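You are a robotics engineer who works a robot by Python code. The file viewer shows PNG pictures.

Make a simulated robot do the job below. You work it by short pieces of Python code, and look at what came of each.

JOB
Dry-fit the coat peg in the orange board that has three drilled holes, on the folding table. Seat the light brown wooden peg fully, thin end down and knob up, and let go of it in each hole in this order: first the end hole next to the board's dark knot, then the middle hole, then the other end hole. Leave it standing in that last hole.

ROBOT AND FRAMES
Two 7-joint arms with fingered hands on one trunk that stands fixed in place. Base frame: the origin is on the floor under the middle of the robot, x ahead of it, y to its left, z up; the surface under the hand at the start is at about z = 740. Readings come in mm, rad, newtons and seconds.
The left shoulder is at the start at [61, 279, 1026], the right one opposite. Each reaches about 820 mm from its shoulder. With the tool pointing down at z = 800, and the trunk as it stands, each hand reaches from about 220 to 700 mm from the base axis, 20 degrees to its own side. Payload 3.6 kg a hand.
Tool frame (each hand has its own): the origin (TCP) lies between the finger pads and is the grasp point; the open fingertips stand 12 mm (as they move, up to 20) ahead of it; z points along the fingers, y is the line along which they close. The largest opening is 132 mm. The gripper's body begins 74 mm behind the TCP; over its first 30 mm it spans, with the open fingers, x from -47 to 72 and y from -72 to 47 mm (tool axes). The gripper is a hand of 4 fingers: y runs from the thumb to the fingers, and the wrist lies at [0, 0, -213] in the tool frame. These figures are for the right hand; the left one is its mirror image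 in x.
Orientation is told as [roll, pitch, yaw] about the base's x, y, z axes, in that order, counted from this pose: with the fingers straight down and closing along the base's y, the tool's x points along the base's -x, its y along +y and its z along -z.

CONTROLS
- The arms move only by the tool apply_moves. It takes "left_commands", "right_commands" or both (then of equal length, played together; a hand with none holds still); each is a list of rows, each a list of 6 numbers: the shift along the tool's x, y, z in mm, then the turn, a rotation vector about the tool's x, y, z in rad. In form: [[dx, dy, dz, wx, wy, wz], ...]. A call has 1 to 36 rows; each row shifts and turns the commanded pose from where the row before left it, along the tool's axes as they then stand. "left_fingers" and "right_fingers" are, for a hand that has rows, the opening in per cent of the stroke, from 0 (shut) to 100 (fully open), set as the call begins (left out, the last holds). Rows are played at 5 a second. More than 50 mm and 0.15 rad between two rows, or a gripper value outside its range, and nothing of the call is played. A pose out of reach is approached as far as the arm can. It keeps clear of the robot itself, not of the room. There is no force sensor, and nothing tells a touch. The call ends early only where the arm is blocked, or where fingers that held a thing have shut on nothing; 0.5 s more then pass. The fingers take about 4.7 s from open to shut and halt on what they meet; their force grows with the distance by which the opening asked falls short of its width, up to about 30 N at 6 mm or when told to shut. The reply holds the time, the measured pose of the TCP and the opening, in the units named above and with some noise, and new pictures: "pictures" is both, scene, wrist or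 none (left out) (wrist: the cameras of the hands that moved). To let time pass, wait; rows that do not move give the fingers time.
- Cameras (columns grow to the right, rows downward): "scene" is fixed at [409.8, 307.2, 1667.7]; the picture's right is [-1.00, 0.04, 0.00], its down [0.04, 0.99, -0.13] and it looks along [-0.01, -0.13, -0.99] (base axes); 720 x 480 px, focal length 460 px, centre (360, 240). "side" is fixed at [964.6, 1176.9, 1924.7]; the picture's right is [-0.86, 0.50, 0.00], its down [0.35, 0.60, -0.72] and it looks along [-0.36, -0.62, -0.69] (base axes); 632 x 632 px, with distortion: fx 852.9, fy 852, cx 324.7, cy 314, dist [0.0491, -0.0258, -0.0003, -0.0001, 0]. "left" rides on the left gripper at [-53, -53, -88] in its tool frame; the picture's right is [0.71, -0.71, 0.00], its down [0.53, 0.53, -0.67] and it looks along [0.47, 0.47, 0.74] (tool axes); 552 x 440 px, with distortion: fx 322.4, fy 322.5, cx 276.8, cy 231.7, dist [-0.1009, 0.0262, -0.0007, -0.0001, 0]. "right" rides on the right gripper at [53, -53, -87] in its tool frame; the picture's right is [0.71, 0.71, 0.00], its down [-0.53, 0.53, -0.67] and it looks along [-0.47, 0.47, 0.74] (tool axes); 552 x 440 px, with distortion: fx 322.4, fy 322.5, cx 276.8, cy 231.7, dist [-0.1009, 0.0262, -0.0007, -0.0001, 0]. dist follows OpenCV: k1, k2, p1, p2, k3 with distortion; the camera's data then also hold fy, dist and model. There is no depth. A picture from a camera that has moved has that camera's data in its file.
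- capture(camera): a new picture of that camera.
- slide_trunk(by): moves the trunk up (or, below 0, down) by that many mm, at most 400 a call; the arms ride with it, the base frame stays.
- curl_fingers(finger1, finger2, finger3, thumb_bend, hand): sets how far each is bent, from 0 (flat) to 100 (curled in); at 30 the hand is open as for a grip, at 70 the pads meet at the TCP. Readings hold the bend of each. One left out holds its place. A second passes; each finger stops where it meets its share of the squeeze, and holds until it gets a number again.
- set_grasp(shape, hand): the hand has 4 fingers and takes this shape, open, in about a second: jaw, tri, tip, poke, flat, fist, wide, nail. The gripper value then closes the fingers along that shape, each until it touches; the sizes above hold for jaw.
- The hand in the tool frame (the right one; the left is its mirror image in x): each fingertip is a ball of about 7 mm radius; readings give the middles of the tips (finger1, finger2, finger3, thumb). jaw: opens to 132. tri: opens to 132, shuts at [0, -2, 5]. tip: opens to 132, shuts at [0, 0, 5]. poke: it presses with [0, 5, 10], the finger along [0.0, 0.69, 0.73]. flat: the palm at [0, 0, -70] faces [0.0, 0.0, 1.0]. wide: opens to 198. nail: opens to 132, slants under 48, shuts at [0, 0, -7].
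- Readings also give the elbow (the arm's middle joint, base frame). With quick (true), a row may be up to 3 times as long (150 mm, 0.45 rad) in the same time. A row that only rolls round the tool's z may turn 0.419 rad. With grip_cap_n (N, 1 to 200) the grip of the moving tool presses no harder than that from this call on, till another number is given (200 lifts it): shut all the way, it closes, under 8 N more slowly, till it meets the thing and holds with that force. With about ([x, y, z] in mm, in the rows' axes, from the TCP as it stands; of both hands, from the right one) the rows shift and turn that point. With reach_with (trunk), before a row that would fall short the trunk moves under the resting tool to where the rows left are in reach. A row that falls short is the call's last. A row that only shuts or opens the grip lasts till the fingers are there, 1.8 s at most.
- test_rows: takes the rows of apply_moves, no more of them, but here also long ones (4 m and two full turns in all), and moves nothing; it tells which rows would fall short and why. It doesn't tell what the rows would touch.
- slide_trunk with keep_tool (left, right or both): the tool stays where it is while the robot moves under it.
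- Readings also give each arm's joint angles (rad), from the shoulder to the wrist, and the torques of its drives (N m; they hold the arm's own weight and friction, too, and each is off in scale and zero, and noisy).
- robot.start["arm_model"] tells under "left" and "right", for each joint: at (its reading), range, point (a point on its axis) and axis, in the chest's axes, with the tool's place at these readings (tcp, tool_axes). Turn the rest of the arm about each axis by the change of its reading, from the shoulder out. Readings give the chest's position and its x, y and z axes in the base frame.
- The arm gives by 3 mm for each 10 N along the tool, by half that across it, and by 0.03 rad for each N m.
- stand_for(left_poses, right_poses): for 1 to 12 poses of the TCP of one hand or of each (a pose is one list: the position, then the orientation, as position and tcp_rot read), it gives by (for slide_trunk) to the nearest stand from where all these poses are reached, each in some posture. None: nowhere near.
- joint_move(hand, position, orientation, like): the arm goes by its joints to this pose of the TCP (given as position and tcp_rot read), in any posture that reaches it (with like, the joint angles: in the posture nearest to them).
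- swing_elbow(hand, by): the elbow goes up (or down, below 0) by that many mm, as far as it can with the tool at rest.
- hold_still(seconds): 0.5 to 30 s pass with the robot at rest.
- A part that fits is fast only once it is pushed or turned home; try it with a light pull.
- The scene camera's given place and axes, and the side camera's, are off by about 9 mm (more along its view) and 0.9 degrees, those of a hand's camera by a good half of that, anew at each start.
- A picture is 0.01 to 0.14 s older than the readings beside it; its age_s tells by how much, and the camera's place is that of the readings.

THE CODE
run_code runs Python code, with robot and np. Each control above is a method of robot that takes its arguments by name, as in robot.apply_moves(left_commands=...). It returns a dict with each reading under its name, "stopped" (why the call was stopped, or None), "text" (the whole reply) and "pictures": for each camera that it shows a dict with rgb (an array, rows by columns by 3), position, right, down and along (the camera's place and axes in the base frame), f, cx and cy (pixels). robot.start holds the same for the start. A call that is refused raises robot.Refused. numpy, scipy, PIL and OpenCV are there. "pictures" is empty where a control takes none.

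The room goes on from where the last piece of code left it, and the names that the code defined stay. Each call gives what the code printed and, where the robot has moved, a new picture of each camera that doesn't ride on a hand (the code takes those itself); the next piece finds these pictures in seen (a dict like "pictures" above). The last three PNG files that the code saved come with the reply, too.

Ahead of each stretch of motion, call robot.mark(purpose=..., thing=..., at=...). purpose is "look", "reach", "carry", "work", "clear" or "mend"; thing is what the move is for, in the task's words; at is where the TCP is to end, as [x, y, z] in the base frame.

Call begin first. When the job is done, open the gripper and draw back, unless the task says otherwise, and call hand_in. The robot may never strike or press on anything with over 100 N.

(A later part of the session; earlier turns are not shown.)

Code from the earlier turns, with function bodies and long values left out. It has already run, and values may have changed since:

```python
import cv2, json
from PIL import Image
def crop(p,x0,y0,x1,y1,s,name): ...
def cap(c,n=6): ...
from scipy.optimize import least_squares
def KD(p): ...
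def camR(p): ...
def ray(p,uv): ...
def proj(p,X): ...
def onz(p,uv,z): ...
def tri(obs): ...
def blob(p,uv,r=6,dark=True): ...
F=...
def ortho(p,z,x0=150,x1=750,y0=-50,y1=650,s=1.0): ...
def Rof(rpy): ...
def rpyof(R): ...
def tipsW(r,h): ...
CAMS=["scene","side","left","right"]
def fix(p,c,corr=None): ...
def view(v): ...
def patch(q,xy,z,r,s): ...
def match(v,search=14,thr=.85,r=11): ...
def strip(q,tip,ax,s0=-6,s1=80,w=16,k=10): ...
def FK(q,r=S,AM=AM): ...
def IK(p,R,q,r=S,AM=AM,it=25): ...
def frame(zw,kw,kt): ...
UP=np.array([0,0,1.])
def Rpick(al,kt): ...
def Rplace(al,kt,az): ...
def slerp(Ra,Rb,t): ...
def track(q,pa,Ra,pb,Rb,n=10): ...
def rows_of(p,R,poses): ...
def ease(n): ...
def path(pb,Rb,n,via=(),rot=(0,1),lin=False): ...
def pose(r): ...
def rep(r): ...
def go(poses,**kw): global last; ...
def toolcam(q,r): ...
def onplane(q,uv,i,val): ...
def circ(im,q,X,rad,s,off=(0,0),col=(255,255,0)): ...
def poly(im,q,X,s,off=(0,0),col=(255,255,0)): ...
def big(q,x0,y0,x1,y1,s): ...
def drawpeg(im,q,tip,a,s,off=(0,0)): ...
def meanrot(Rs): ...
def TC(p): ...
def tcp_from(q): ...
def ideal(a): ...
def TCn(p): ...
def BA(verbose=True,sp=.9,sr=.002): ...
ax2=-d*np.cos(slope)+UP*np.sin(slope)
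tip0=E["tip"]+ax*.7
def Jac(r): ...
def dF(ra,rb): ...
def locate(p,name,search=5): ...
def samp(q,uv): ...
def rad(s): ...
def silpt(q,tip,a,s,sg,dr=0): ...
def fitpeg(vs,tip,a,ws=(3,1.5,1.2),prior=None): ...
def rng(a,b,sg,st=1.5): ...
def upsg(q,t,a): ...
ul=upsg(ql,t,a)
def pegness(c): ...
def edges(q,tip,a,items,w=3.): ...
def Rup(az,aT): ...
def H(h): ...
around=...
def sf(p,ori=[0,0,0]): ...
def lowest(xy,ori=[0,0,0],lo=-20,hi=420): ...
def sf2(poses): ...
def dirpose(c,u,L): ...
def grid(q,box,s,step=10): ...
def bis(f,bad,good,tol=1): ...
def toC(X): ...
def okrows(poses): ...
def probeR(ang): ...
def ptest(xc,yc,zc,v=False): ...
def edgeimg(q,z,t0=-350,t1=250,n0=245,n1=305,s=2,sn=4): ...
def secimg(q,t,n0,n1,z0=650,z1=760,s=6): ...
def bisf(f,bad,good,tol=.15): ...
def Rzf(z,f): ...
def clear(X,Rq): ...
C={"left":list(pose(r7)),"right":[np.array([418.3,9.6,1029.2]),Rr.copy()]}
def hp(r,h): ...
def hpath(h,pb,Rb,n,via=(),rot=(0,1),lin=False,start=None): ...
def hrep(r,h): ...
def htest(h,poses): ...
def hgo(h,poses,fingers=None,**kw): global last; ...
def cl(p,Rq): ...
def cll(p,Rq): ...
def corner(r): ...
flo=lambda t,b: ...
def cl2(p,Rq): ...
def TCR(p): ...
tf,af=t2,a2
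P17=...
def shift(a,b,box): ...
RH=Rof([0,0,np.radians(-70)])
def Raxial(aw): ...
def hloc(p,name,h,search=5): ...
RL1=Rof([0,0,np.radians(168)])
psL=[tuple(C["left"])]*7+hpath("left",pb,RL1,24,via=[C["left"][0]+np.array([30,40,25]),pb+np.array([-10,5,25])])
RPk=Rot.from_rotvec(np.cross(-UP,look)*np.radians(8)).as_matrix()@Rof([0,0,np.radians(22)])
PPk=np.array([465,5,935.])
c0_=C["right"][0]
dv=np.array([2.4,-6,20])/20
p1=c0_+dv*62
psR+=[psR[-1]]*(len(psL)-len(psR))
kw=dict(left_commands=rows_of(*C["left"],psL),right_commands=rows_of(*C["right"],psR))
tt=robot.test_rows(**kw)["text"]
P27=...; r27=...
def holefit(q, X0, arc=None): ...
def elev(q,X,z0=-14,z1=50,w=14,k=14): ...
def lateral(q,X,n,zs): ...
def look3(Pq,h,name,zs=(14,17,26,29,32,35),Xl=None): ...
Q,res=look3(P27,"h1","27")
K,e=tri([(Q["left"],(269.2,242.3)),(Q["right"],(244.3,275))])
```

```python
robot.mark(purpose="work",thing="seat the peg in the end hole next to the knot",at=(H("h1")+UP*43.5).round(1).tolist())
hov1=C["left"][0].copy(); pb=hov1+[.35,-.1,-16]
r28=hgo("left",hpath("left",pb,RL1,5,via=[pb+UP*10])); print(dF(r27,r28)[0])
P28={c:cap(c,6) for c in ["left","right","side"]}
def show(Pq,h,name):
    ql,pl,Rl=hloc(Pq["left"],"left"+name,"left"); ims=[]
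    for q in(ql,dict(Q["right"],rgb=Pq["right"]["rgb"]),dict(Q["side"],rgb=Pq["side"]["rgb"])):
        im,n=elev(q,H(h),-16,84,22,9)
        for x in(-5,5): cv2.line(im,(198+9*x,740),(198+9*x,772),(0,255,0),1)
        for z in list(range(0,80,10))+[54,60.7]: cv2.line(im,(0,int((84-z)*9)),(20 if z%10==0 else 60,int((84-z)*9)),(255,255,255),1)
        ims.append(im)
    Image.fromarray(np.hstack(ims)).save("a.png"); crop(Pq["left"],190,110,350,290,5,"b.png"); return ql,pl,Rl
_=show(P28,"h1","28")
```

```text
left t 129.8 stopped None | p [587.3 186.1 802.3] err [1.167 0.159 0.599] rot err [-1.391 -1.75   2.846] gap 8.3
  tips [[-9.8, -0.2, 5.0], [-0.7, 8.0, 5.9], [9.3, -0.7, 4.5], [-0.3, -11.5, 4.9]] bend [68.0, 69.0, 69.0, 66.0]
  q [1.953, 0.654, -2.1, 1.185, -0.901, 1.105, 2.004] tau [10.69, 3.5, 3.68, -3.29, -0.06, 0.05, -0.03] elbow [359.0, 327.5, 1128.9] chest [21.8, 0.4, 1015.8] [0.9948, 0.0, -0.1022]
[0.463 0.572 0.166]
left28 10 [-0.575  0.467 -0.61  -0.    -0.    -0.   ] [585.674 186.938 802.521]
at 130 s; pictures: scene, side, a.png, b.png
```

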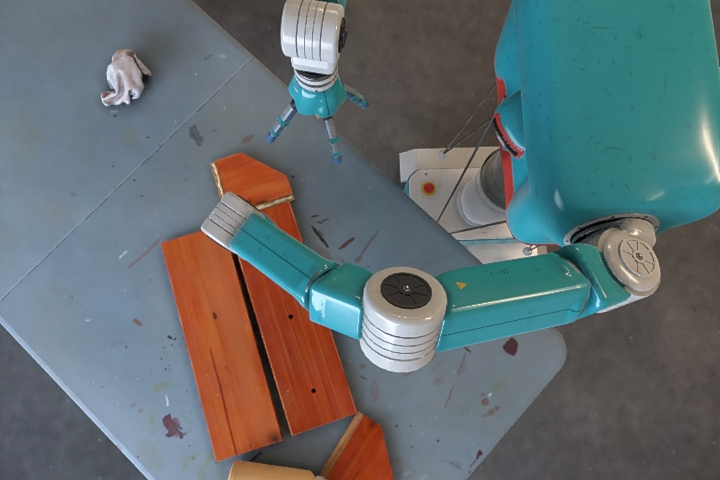

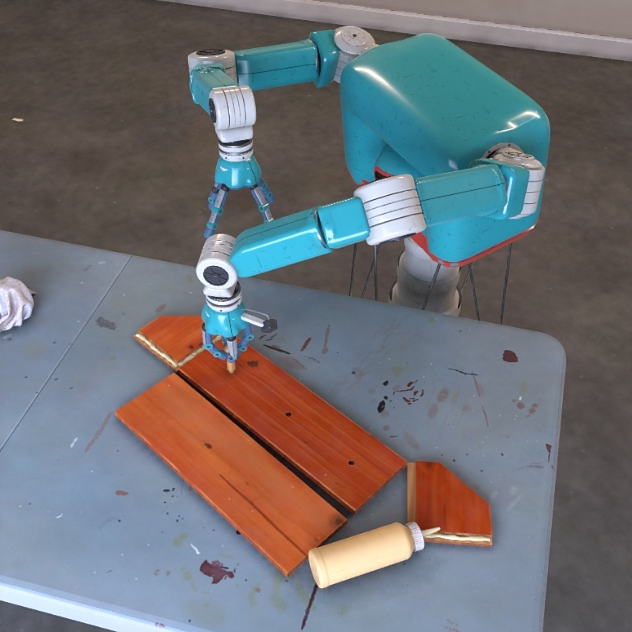

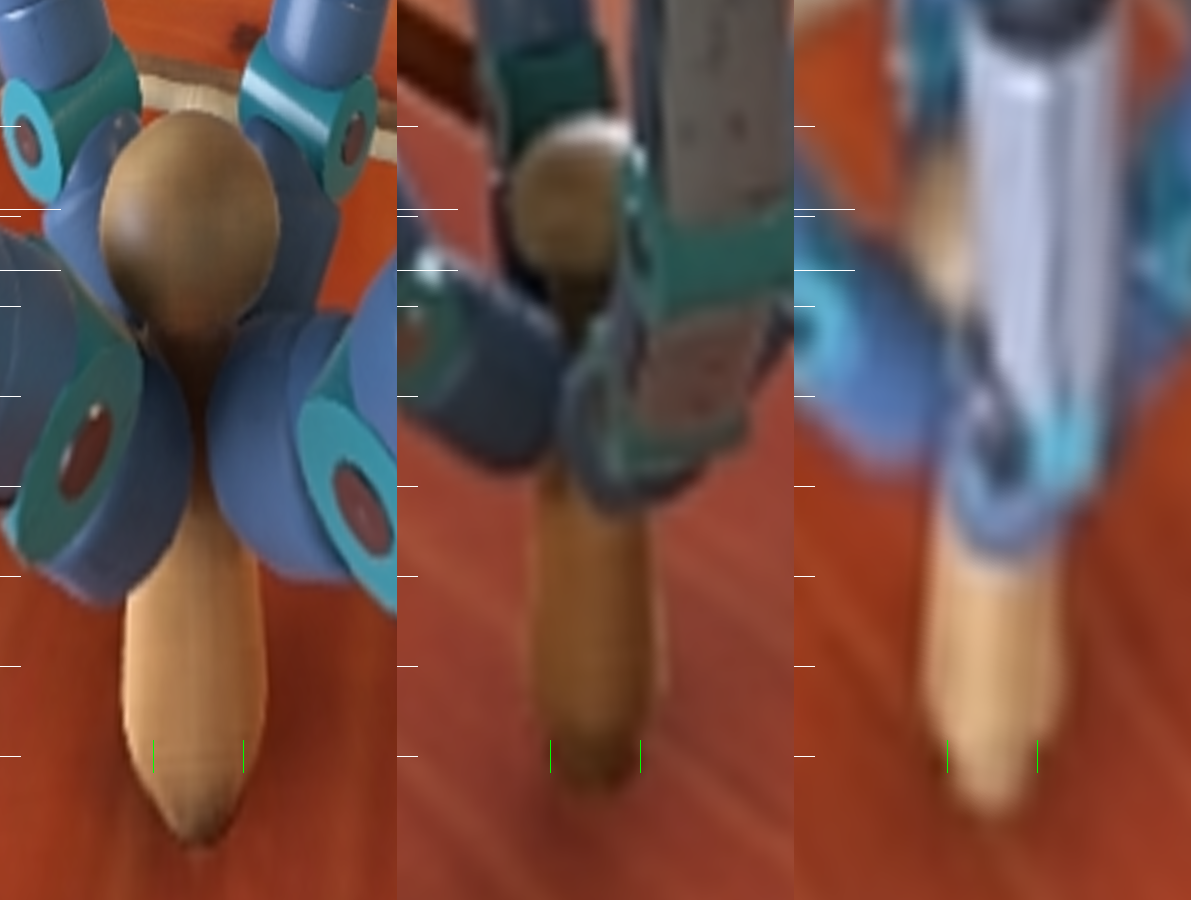

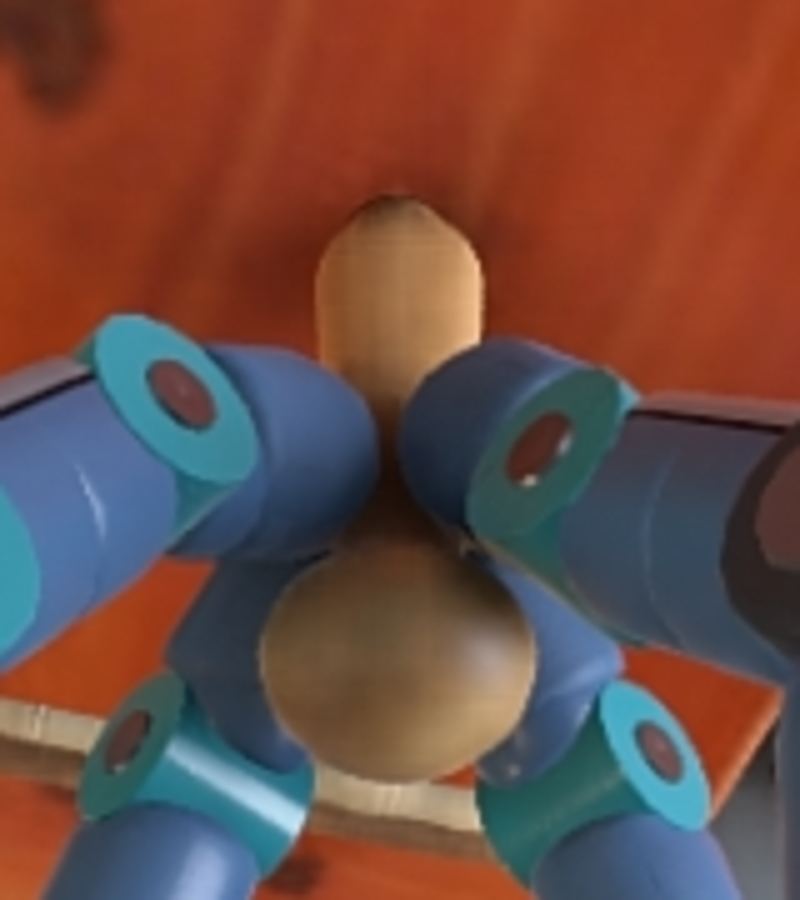

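```python
r29=hgo("left",hpath("left",C["left"][0]+[-.1,-.2,-10],RL1,4)); print(dF(r28,r29)[0])
P29={c:cap(c,6) for c in ["left","right","side"]}
_=show(P29,"h1","29")
print(shift(P28["left"],P29["left"],(238,225,302,270)))
```

```text
left t 130.8 stopped None | p [586.3 185.1 794.4] err [ 0.267 -0.641  2.699] rot err [-1.595 -2.73   4.845] gap 8.4
  tips [[-9.4, 0.1, 4.0], [-0.7, 8.0, 5.9], [9.3, -0.7, 4.5], [-0.2, -10.9, 4.5]] bend [69.0, 69.0, 69.0, 66.0]
  q [1.943, 0.651, -2.101, 1.185, -0.906, 1.091, 2.007] tau [8.43, 2.24, 2.33, -2.26, -0.13, -0.22, 0.06] elbow [361.4, 325.8, 1128.4] chest [21.3, 0.3, 1015.9] [0.9948, 0.0, -0.1015]
[-0.269  0.406  5.189]
left29 8 [-1.111 -0.58  -1.031  0.001 -0.001  0.   ] [585.322 186.472 795.628]
[-0.261  0.352]
at 131 s; pictures: scene, side, a.png, b.png
```

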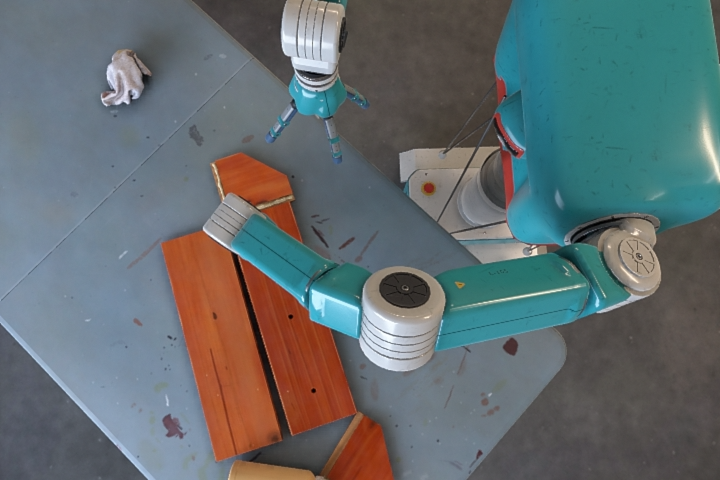

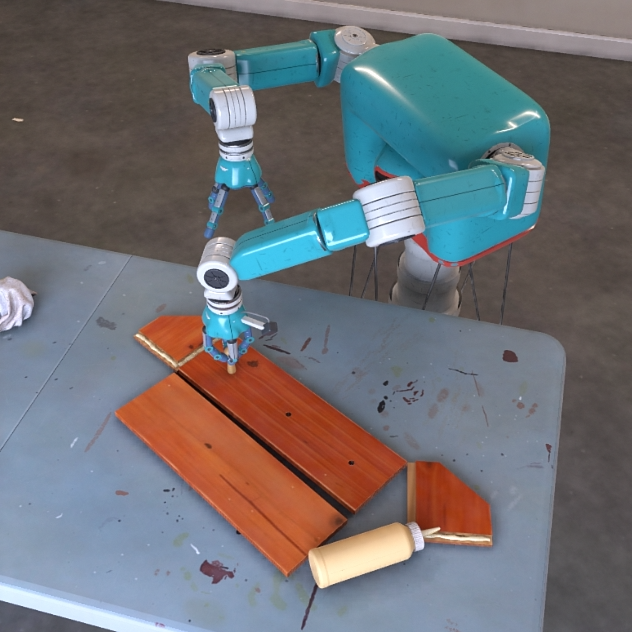

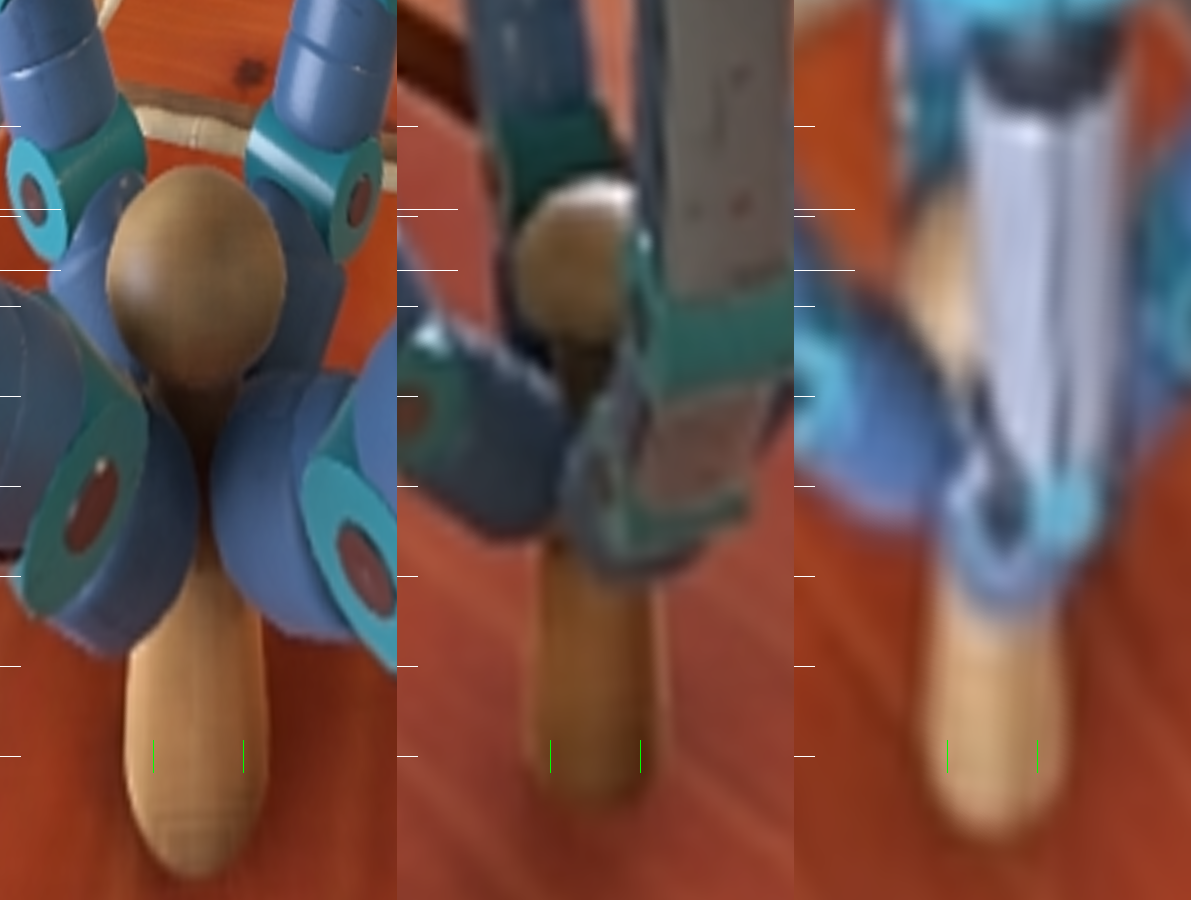

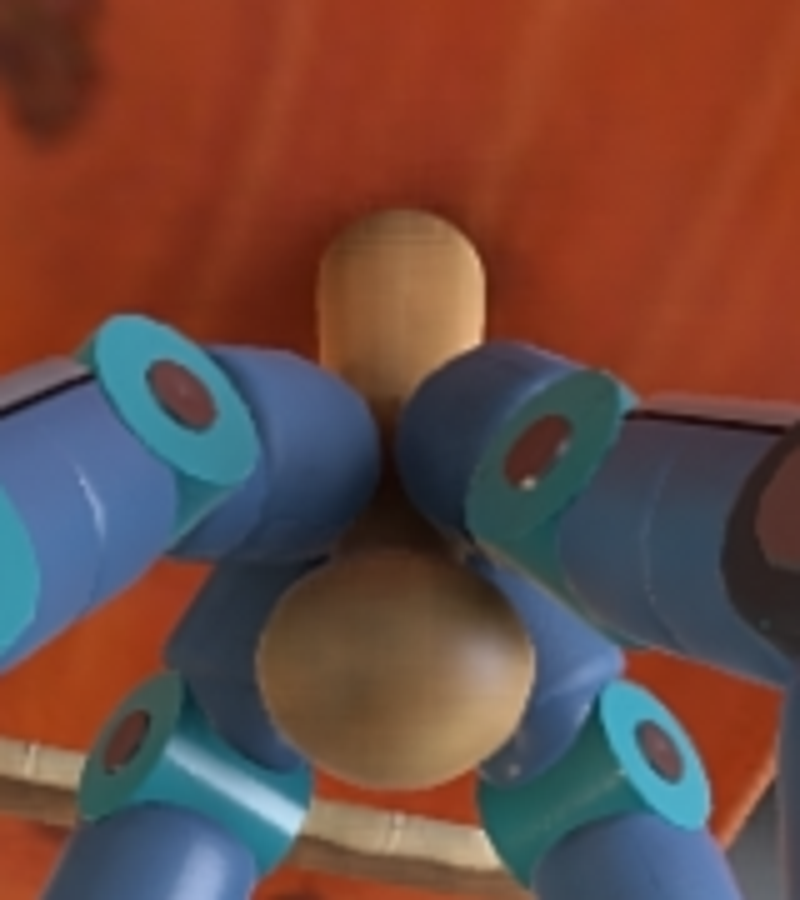

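```python
pb=C["left"][0]+UP*2.8
robot.mark(purpose="clear",thing="let go of the peg in the end hole next to the knot",at=pb.round(1).tolist())
r30=hgo("left",hpath("left",pb,RL1,2,lin=True)+[(pb,RL1)]*6,fingers=36)
r30=robot.hold_still(seconds=1.5); hrep(r30,"left")
P30={c:cap(c,6) for c in ["left","right","side"]}
ql30,pl30,Rl30=show(P30,"h1","30")
```

```text
left t 132.5 stopped None | p [586.1 185.1 794.1] err [ 0.067 -0.641 -0.401] rot err [-3.347 -1.341  4.844] gap 48.2
  tips [[-29.1, 0.3, 5.8], [0.3, 30.2, 6.2], [29.5, -0.2, 5.0], [-1.1, -30.3, 5.4]] bend [56.0, 55.0, 56.0, 55.0]
  q [1.943, 0.651, -2.101, 1.189, -0.906, 1.093, 2.007] tau [10.92, 4.03, 3.45, -3.26, -0.06, 0.03, 0.01] elbow [361.4, 325.8, 1128.4] chest [21.8, 0.4, 1015.8] [0.9948, 0.0, -0.1022]
left t 134.0 stopped None | p [586. 185. 794.] err [-0.033 -0.741 -0.501] rot err [-3.348 -1.337  2.844] gap 48.3
  tips [[-29.1, 0.3, 5.8], [0.3, 30.2, 6.2], [29.5, -0.2, 5.0], [-1.1, -30.3, 5.4]] bend [56.0, 55.0, 56.0, 55.0]
  q [1.943, 0.651, -2.101, 1.189, -0.906, 1.093, 2.007] tau [10.8, 3.45, 3.46, -3.26, -0.05, 0.05, 0.0] elbow [361.4, 325.8, 1128.4] chest [21.8, 0.4, 1015.8] [0.9948, 0.0, -0.1022]
left30 9 [-0.197 -1.172 -1.079 -0.    -0.001  0.001] [585.5   186.336 795.043]
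at 134 s; pictures: scene, side, a.png, b.png
```

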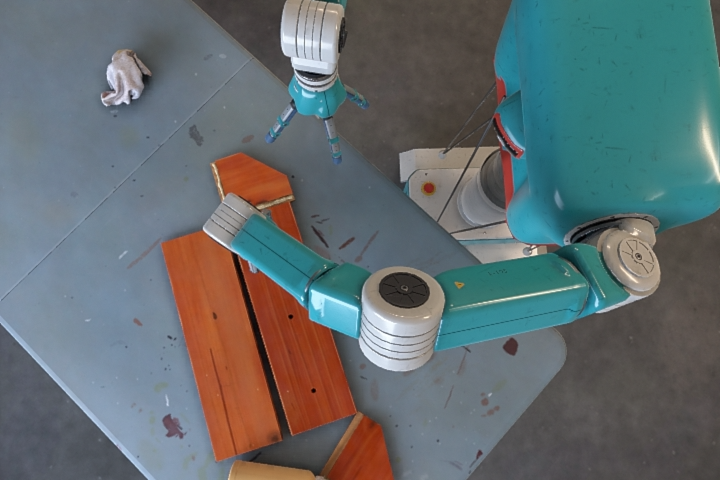

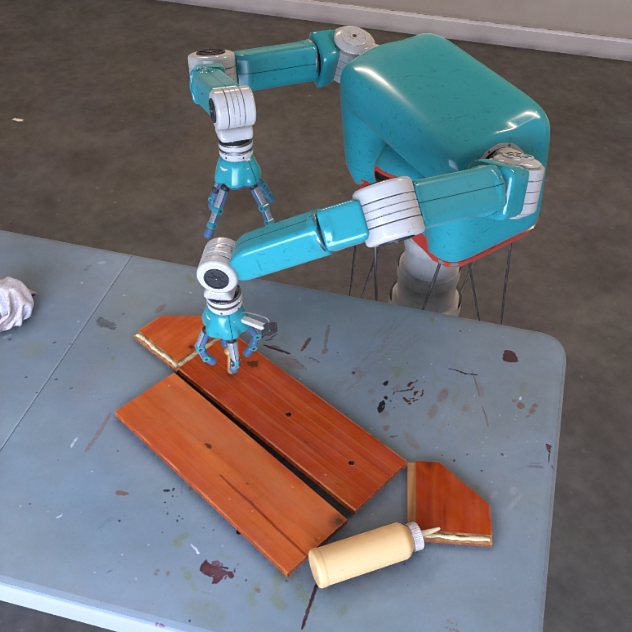

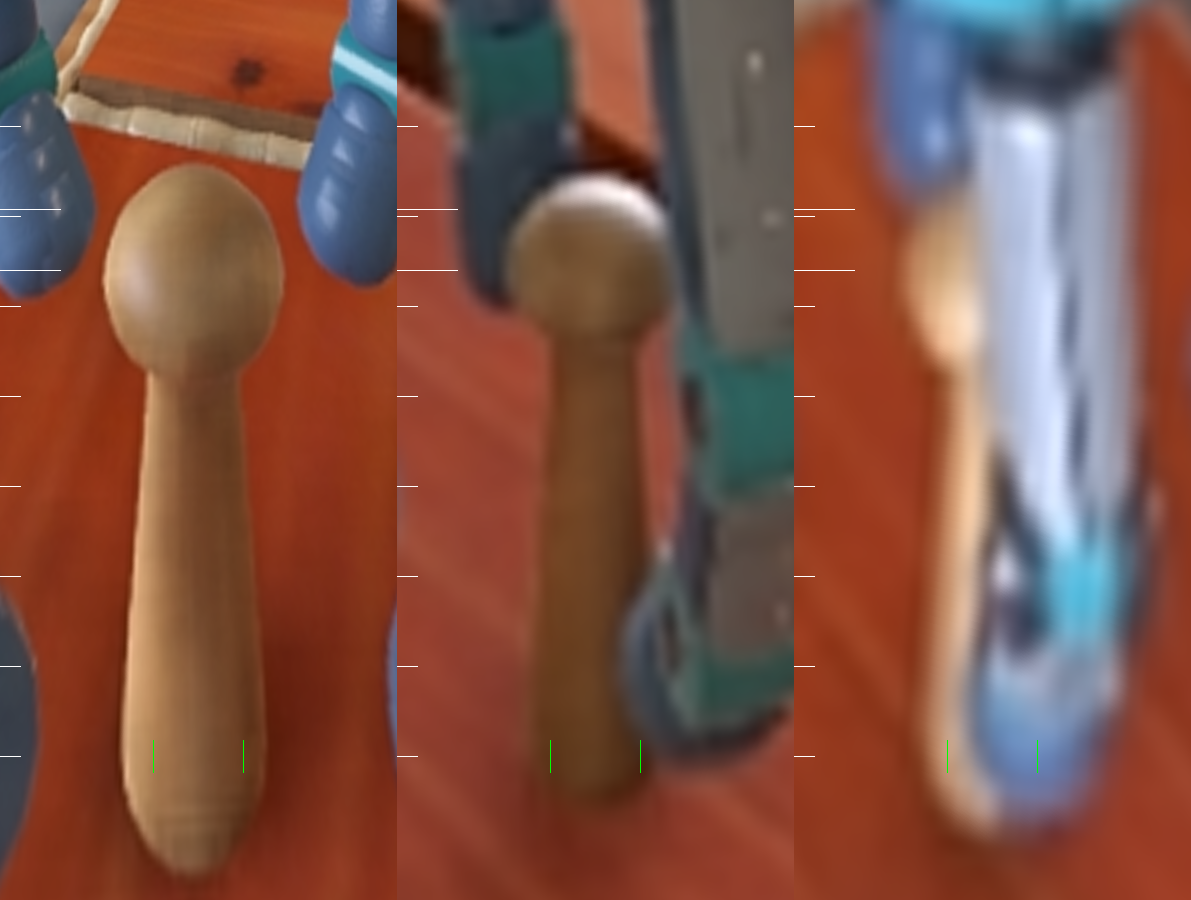

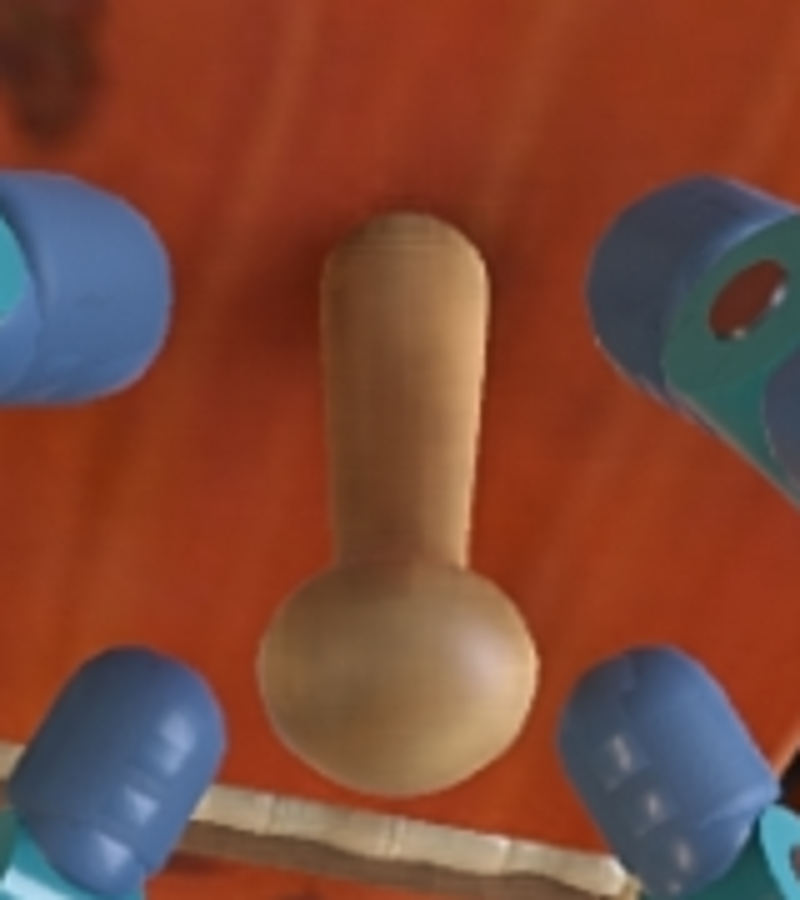

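```python
seat1=C["left"][0].copy()
robot.mark(purpose="reach",thing="light brown wooden peg in the first hole",at=seat1.round(1).tolist())
r31=hgo("left",[tuple(C["left"])]*8,fingers=0,grip_cap_n=8)
robot.mark(purpose="work",thing="pull the peg out of the first hole",at=(seat1+UP*18).round(1).tolist())
r32=hgo("left",hpath("left",seat1+UP*8,RL1,3,lin=True)); print(dF(r30,r32)[0])
P32={c:cap(c,6) for c in ["left","right","side"]}
_=show(P32,"h1","32"); print(blob(P32["side"],F["h2"]["side"])-F["h2"]["side"])
```

```text
left t 137.6 stopped None | p [586.  185.1 793.9] err [-0.033 -0.641 -0.601] rot err [-0.978  0.207  2.847] gap 6.7
  tips [[-10.2, -0.5, 5.6], [0.2, 9.3, 6.1], [9.4, -0.3, 5.0], [0.1, -10.1, 4.5]] bend [68.0, 69.0, 68.0, 67.0]
  q [1.943, 0.651, -2.101, 1.187, -0.906, 1.093, 2.007] tau [11.09, 3.92, 3.58, -3.3, -0.07, -0.03, 0.02] elbow [361.4, 325.8, 1128.4] chest [21.8, 0.4, 1015.8] [0.9948, 0.0, -0.1022]
left t 138.6 stopped None | p [585.1 186.3 801.2] err [-0.933  0.559 -1.301] rot err [-0.979  0.206  4.847] gap 6.7
  tips [[-10.2, -0.5, 5.6], [0.2, 9.3, 6.1], [9.4, -0.3, 5.0], [0.1, -10.1, 4.5]] bend [68.0, 69.0, 68.0, 67.0]
  q [1.955, 0.656, -2.098, 1.189, -0.902, 1.107, 2.007] tau [11.01, 4.04, 3.75, -3.52, -0.01, 0.04, -0.02] elbow [357.5, 326.7, 1131.5] chest [21.9, 0.5, 1015.8] [0.9948, 0.0, -0.1022]
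[-0.16  -0.423 -0.848]
left32 4 [-0.727 -2.229 -0.005  0.001 -0.001  0.001] [585.046 186.507 802.756]
[0.031 0.062]
at 139 s; pictures: scene, side, a.png, b.png
```

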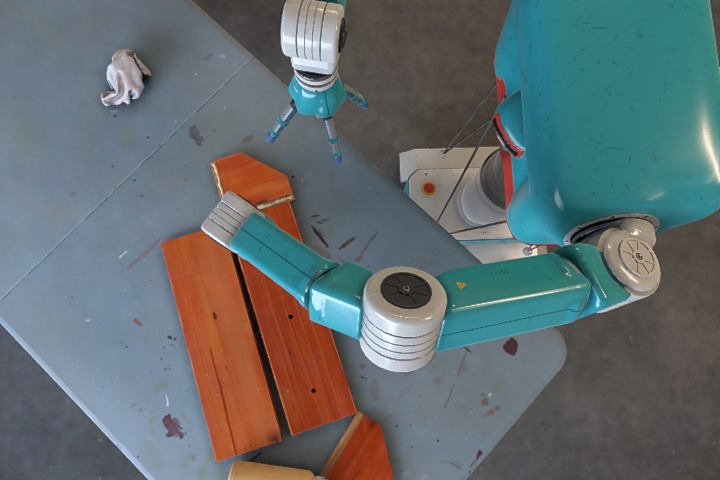

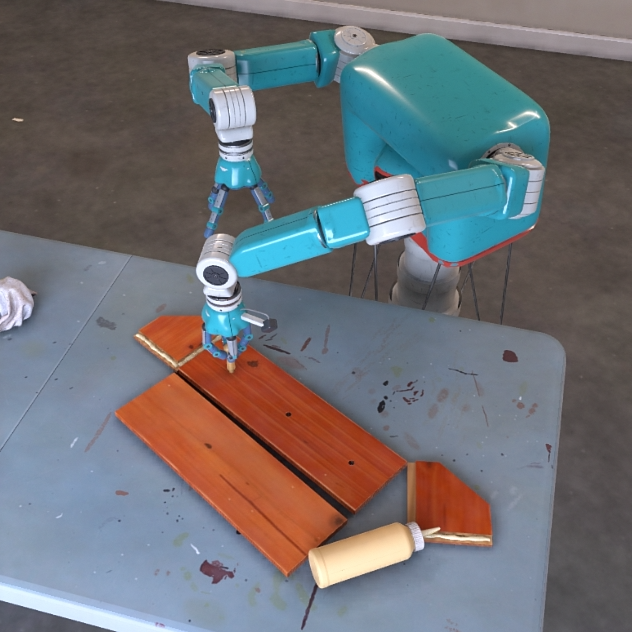

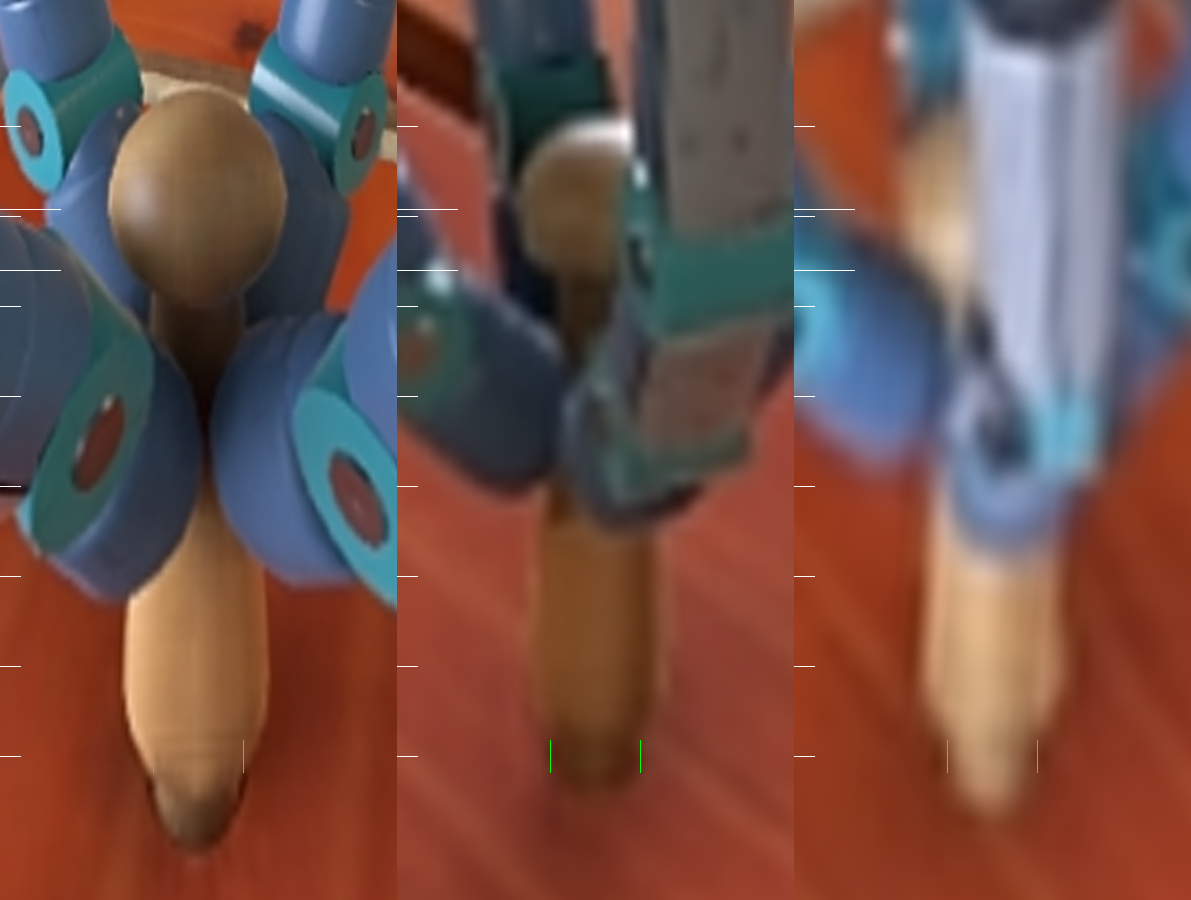

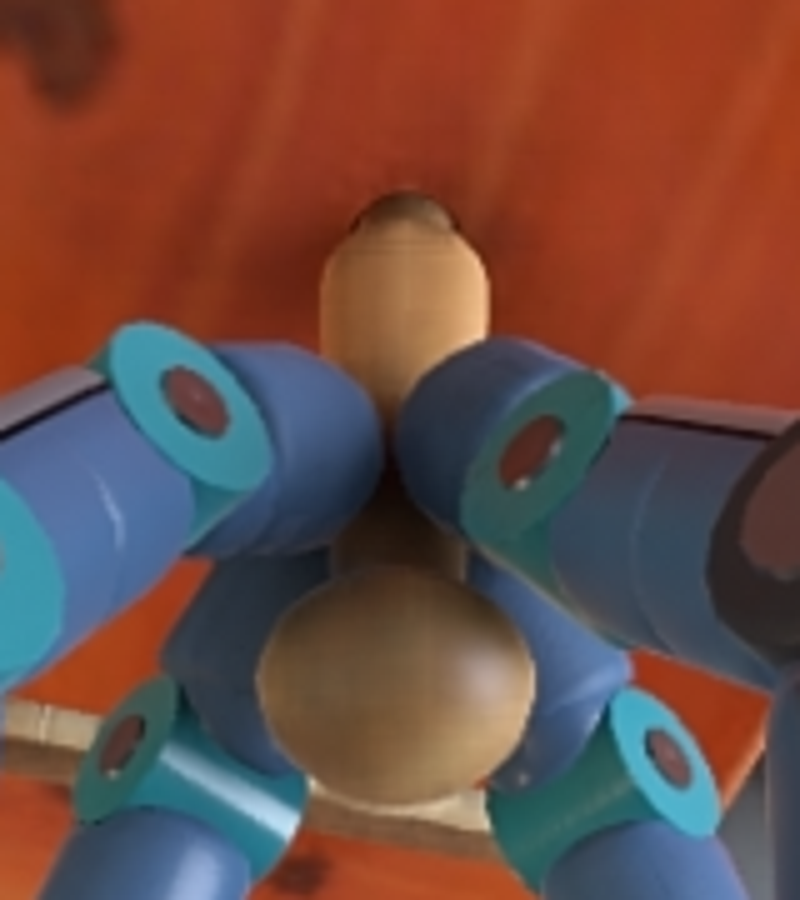

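```python
def silh(im,q,tip,a,s,off,prof,col):
    e1=np.cross(a,[.3,.5,.8]); e1/=np.linalg.norm(e1); e2=np.cross(a,e1); th=np.linspace(0,2*np.pi,72); m=np.zeros(im.shape[:2],np.uint8)
    ring=lambda sr:((proj(q,tip+a*sr[0]+sr[1]*(np.outer(np.cos(th),e1)+np.outer(np.sin(th),e2)))-off+.5)*s-.5)
    for i in range(len(prof)-1): cv2.fillConvexPoly(m,cv2.convexHull(np.r_[ring(prof[i]),ring(prof[i+1])].round().astype(np.int32)),255)
    cv2.drawContours(im,cv2.findContours(m,cv2.RETR_EXTERNAL,cv2.CHAIN_APPROX_NONE)[0],-1,col,1)
kn=np.array([[66.2+6.6*np.sin(t),10*np.cos(t)] for t in np.radians(np.arange(-40,91,10))])
PR=np.r_[[[0,3.8],[1,4.7],[11.8,4.7],[11.8,7.0],[12.8,7.95],[18,7.95],[36,6.7],[50,5.3],[56,5.2],[60,6.2]],kn]
q1=view("left1"); t1,a1=fitpeg([(q1,rng(15,40,2)+rng(3,9,ul),.2)],tip0,ax2,prior=lambda t,b:[(t[2]-tip0[2])/.05,(b[2]-ax2[2])/.002,((t-tip0)@ax2)/.05])
im1,off=around(q1,t1+a1*10,30,9); silh(im1,q1,t1,a1,9,off,PR,(0,255,0))
q2=fix(P17["right"],"right"); t2,a2=fitpeg([(q2,rng(3,8,2)+rng(16,55,2),.2)],tf,af,prior=lambda t,b:flo(t,b)+[((t-tf)@af+.3)/.05])
im2,off=around(q2,t2+a2*40,90,6); silh(im2,q2,t2,a2,6,off,PR,(0,255,0)); Image.fromarray(im2).save("b.png")
q3=dict(ql30); q3["position"]=q3["position"]-[-.06,.23,0]; ts=H("h1")-UP*11.8+[.3,.2,0]
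im3,off=around(q3,ts+UP*40,75,7); silh(im3,q3,ts,UP,7,off,PR[3:],(0,255,0)); Image.fromarray(im3).save("c.png")
q4=dict(Q["right"],rgb=P30["right"]["rgb"]); im4,off=around(q4,ts+UP*40,30,9); silh(im4,q4,ts,UP,9,off,PR[3:],(0,255,0))
Image.fromarray(np.hstack([im1,im4])).save("a.png")
```

```text
fit rms 0.89 dr [0.53] sd [0.094 0.092 0.05  0.175 0.169]
fit rms 1.14 dr [0.502] sd [0.11  0.067 0.05  0.208 0.105]
at 139 s; pictures: b.png, c.png, a.png
```

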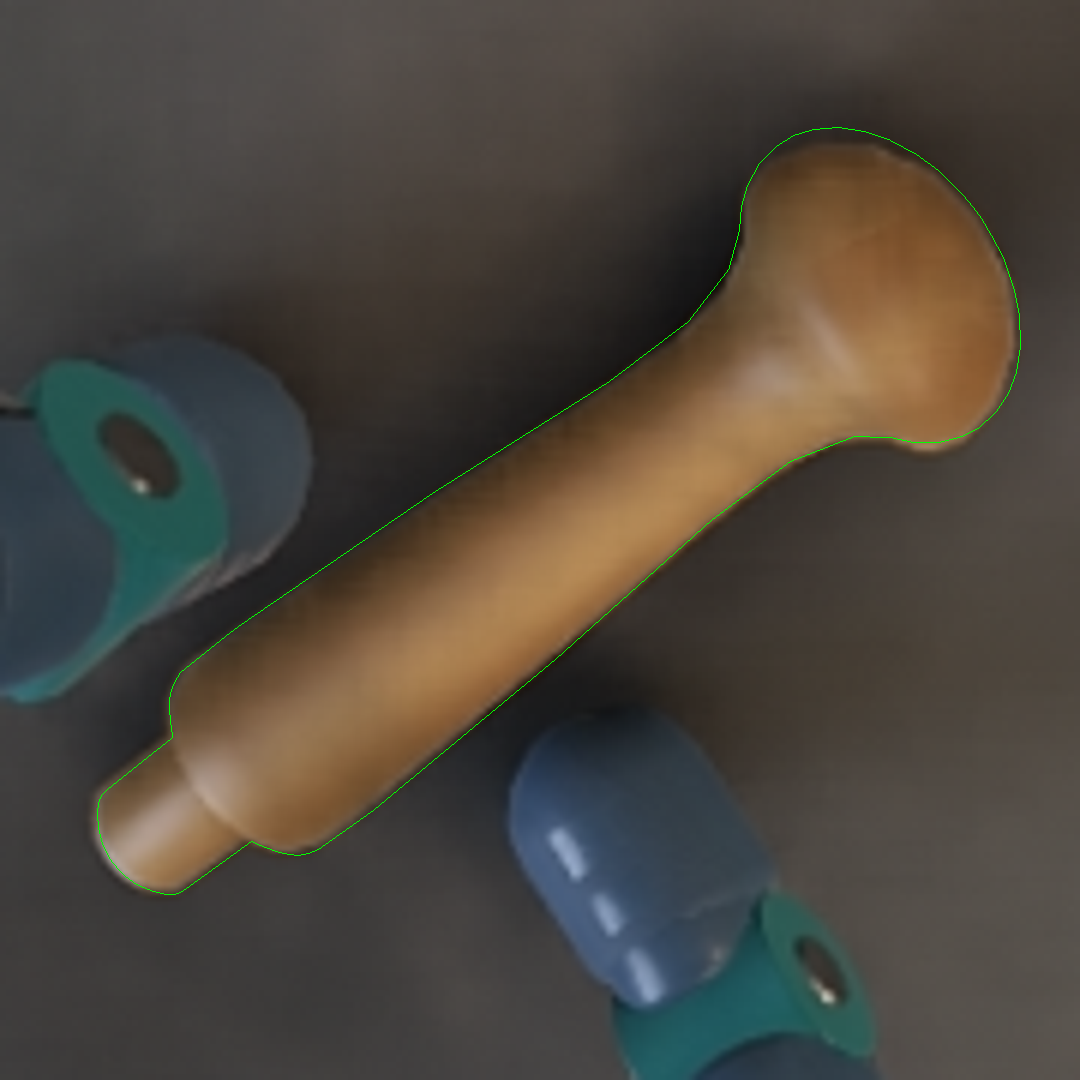

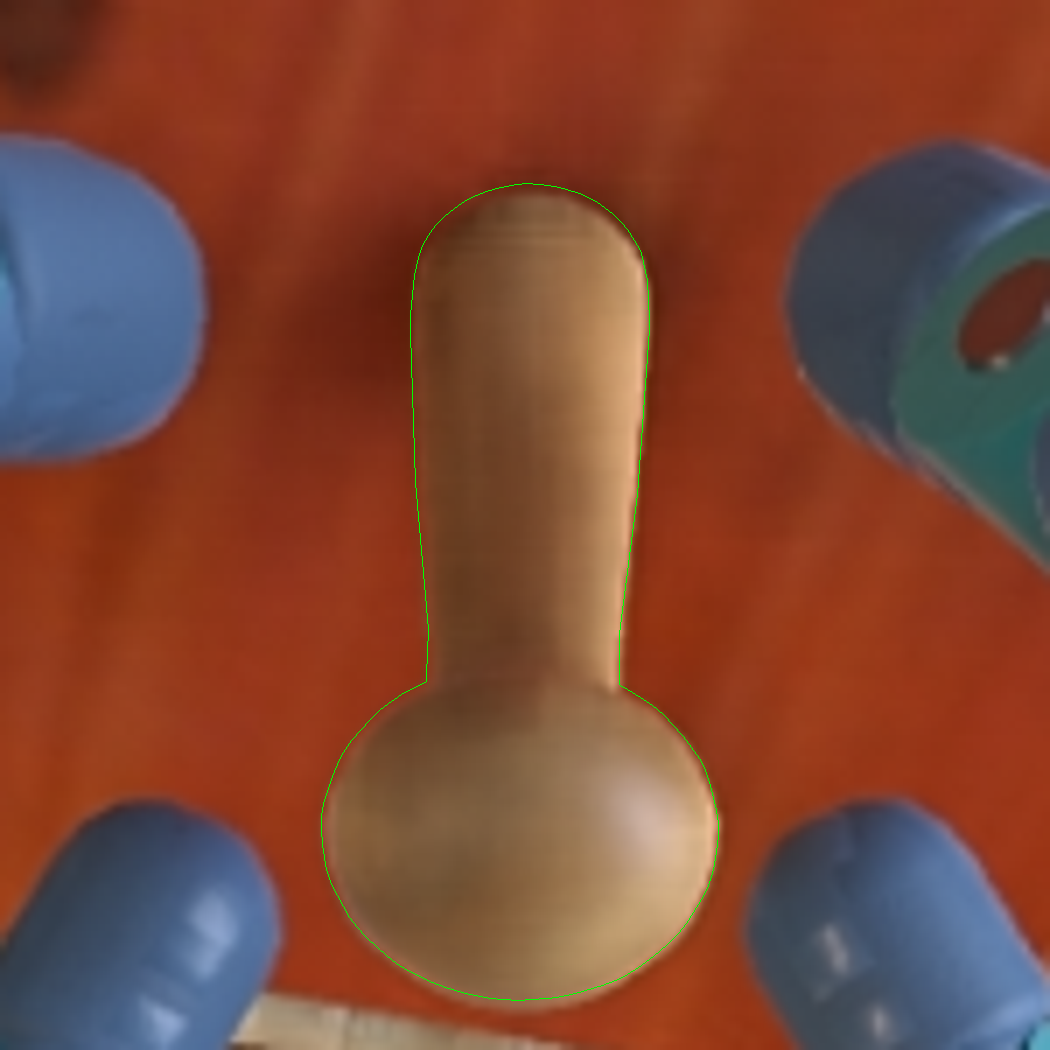

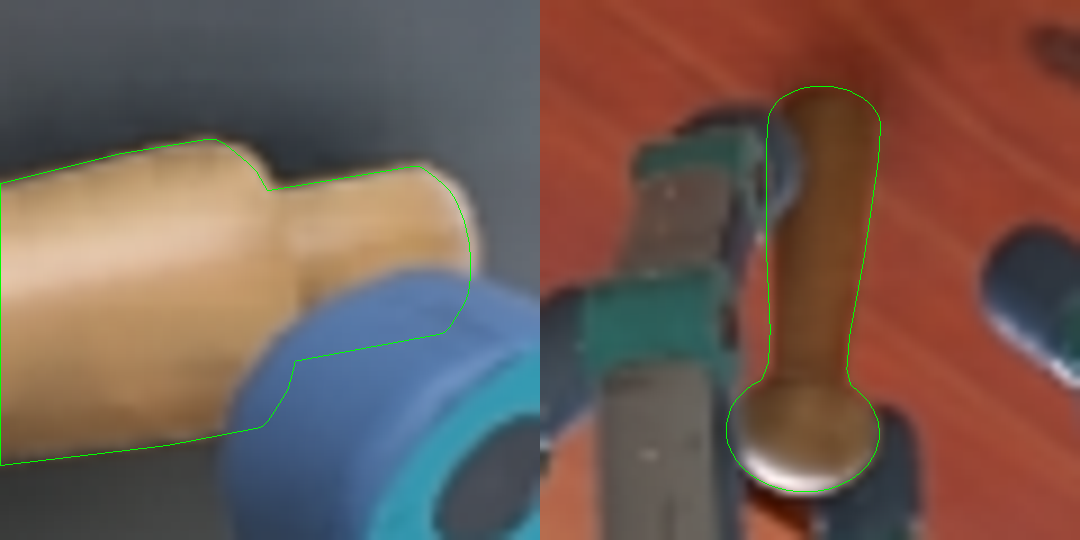

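```python
seat2=seat1+H("h2")-H("h1"); pb=seat2+UP*22
p1=seat1+UP*17
ps=[(seat1+UP*11.5,RL1),(p1,RL1)]+hpath("left",pb,RL1,12,via=[p1+UP*22,pb+UP*20],start=(p1,RL1)); tt=htest("left",ps); print(tt)
robot.mark(purpose="carry",thing="light brown wooden peg to the middle hole",at=seat2.round(1).tolist())
r33=hgo("left",ps)
P33={c:cap(c,8) for c in CAMS}
Q,res=look3(P33,"h2","33"); crop(P33["left"],190,110,350,290,5,"b.png")
```

```text
every row is in reach
left t 141.7 stopped None | p [543.7 325.9 816. ] err [-0.178 -1.195 -0.501] rot err [-3.347 -1.341  4.844] gap 6.7
  tips [[-10.2, -0.5, 5.6], [0.2, 9.3, 6.1], [9.4, -0.3, 5.0], [0.1, -10.1, 4.5]] bend [68.0, 69.0, 68.0, 67.0]
  q [1.993, 1.051, -2.168, 1.477, -1.012, 1.07, 1.888] tau [9.56, 1.31, 3.83, -2.66, -0.08, 0.03, 0.03] elbow [304.4, 433.6, 1155.6] chest [22.8, -0.6, 1016.7] [0.9948, 0.0, -0.1015]
left33 11 [-0.252 -0.926 -0.857  0.001 -0.001  0.001] [543.998 326.957 817.876]
right33 24 [ 0.078 -0.832 -0.244  0.001 -0.001 -0.001] [464.15    3.044 936.928]
left hole off [ 0.343 -0.303] r 5.23 n [-0.859 -0.513] lat [-2.2  -1.35 -1.17 -1.12 -1.02 -3.57] w [ 7.4 10.3 15.5 15.5 15.4 19. ]
right hole off [0.005 0.086] r 5.29 n [ 0.965 -0.264] lat [ nan  nan 3.13 2.9  3.   2.45] w [ nan  nan 16.6 15.6 15.9 16.9]
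side hole off [-0.148  0.064] r 5.02 n [-0.893  0.449] lat [-2.92 -2.55 -2.37 -2.3  -2.25 -1.85] w [ 8.   9.8 14.7 14.5 14.2 14.5]
at 142 s; pictures: scene, side, a.png, b.png
```

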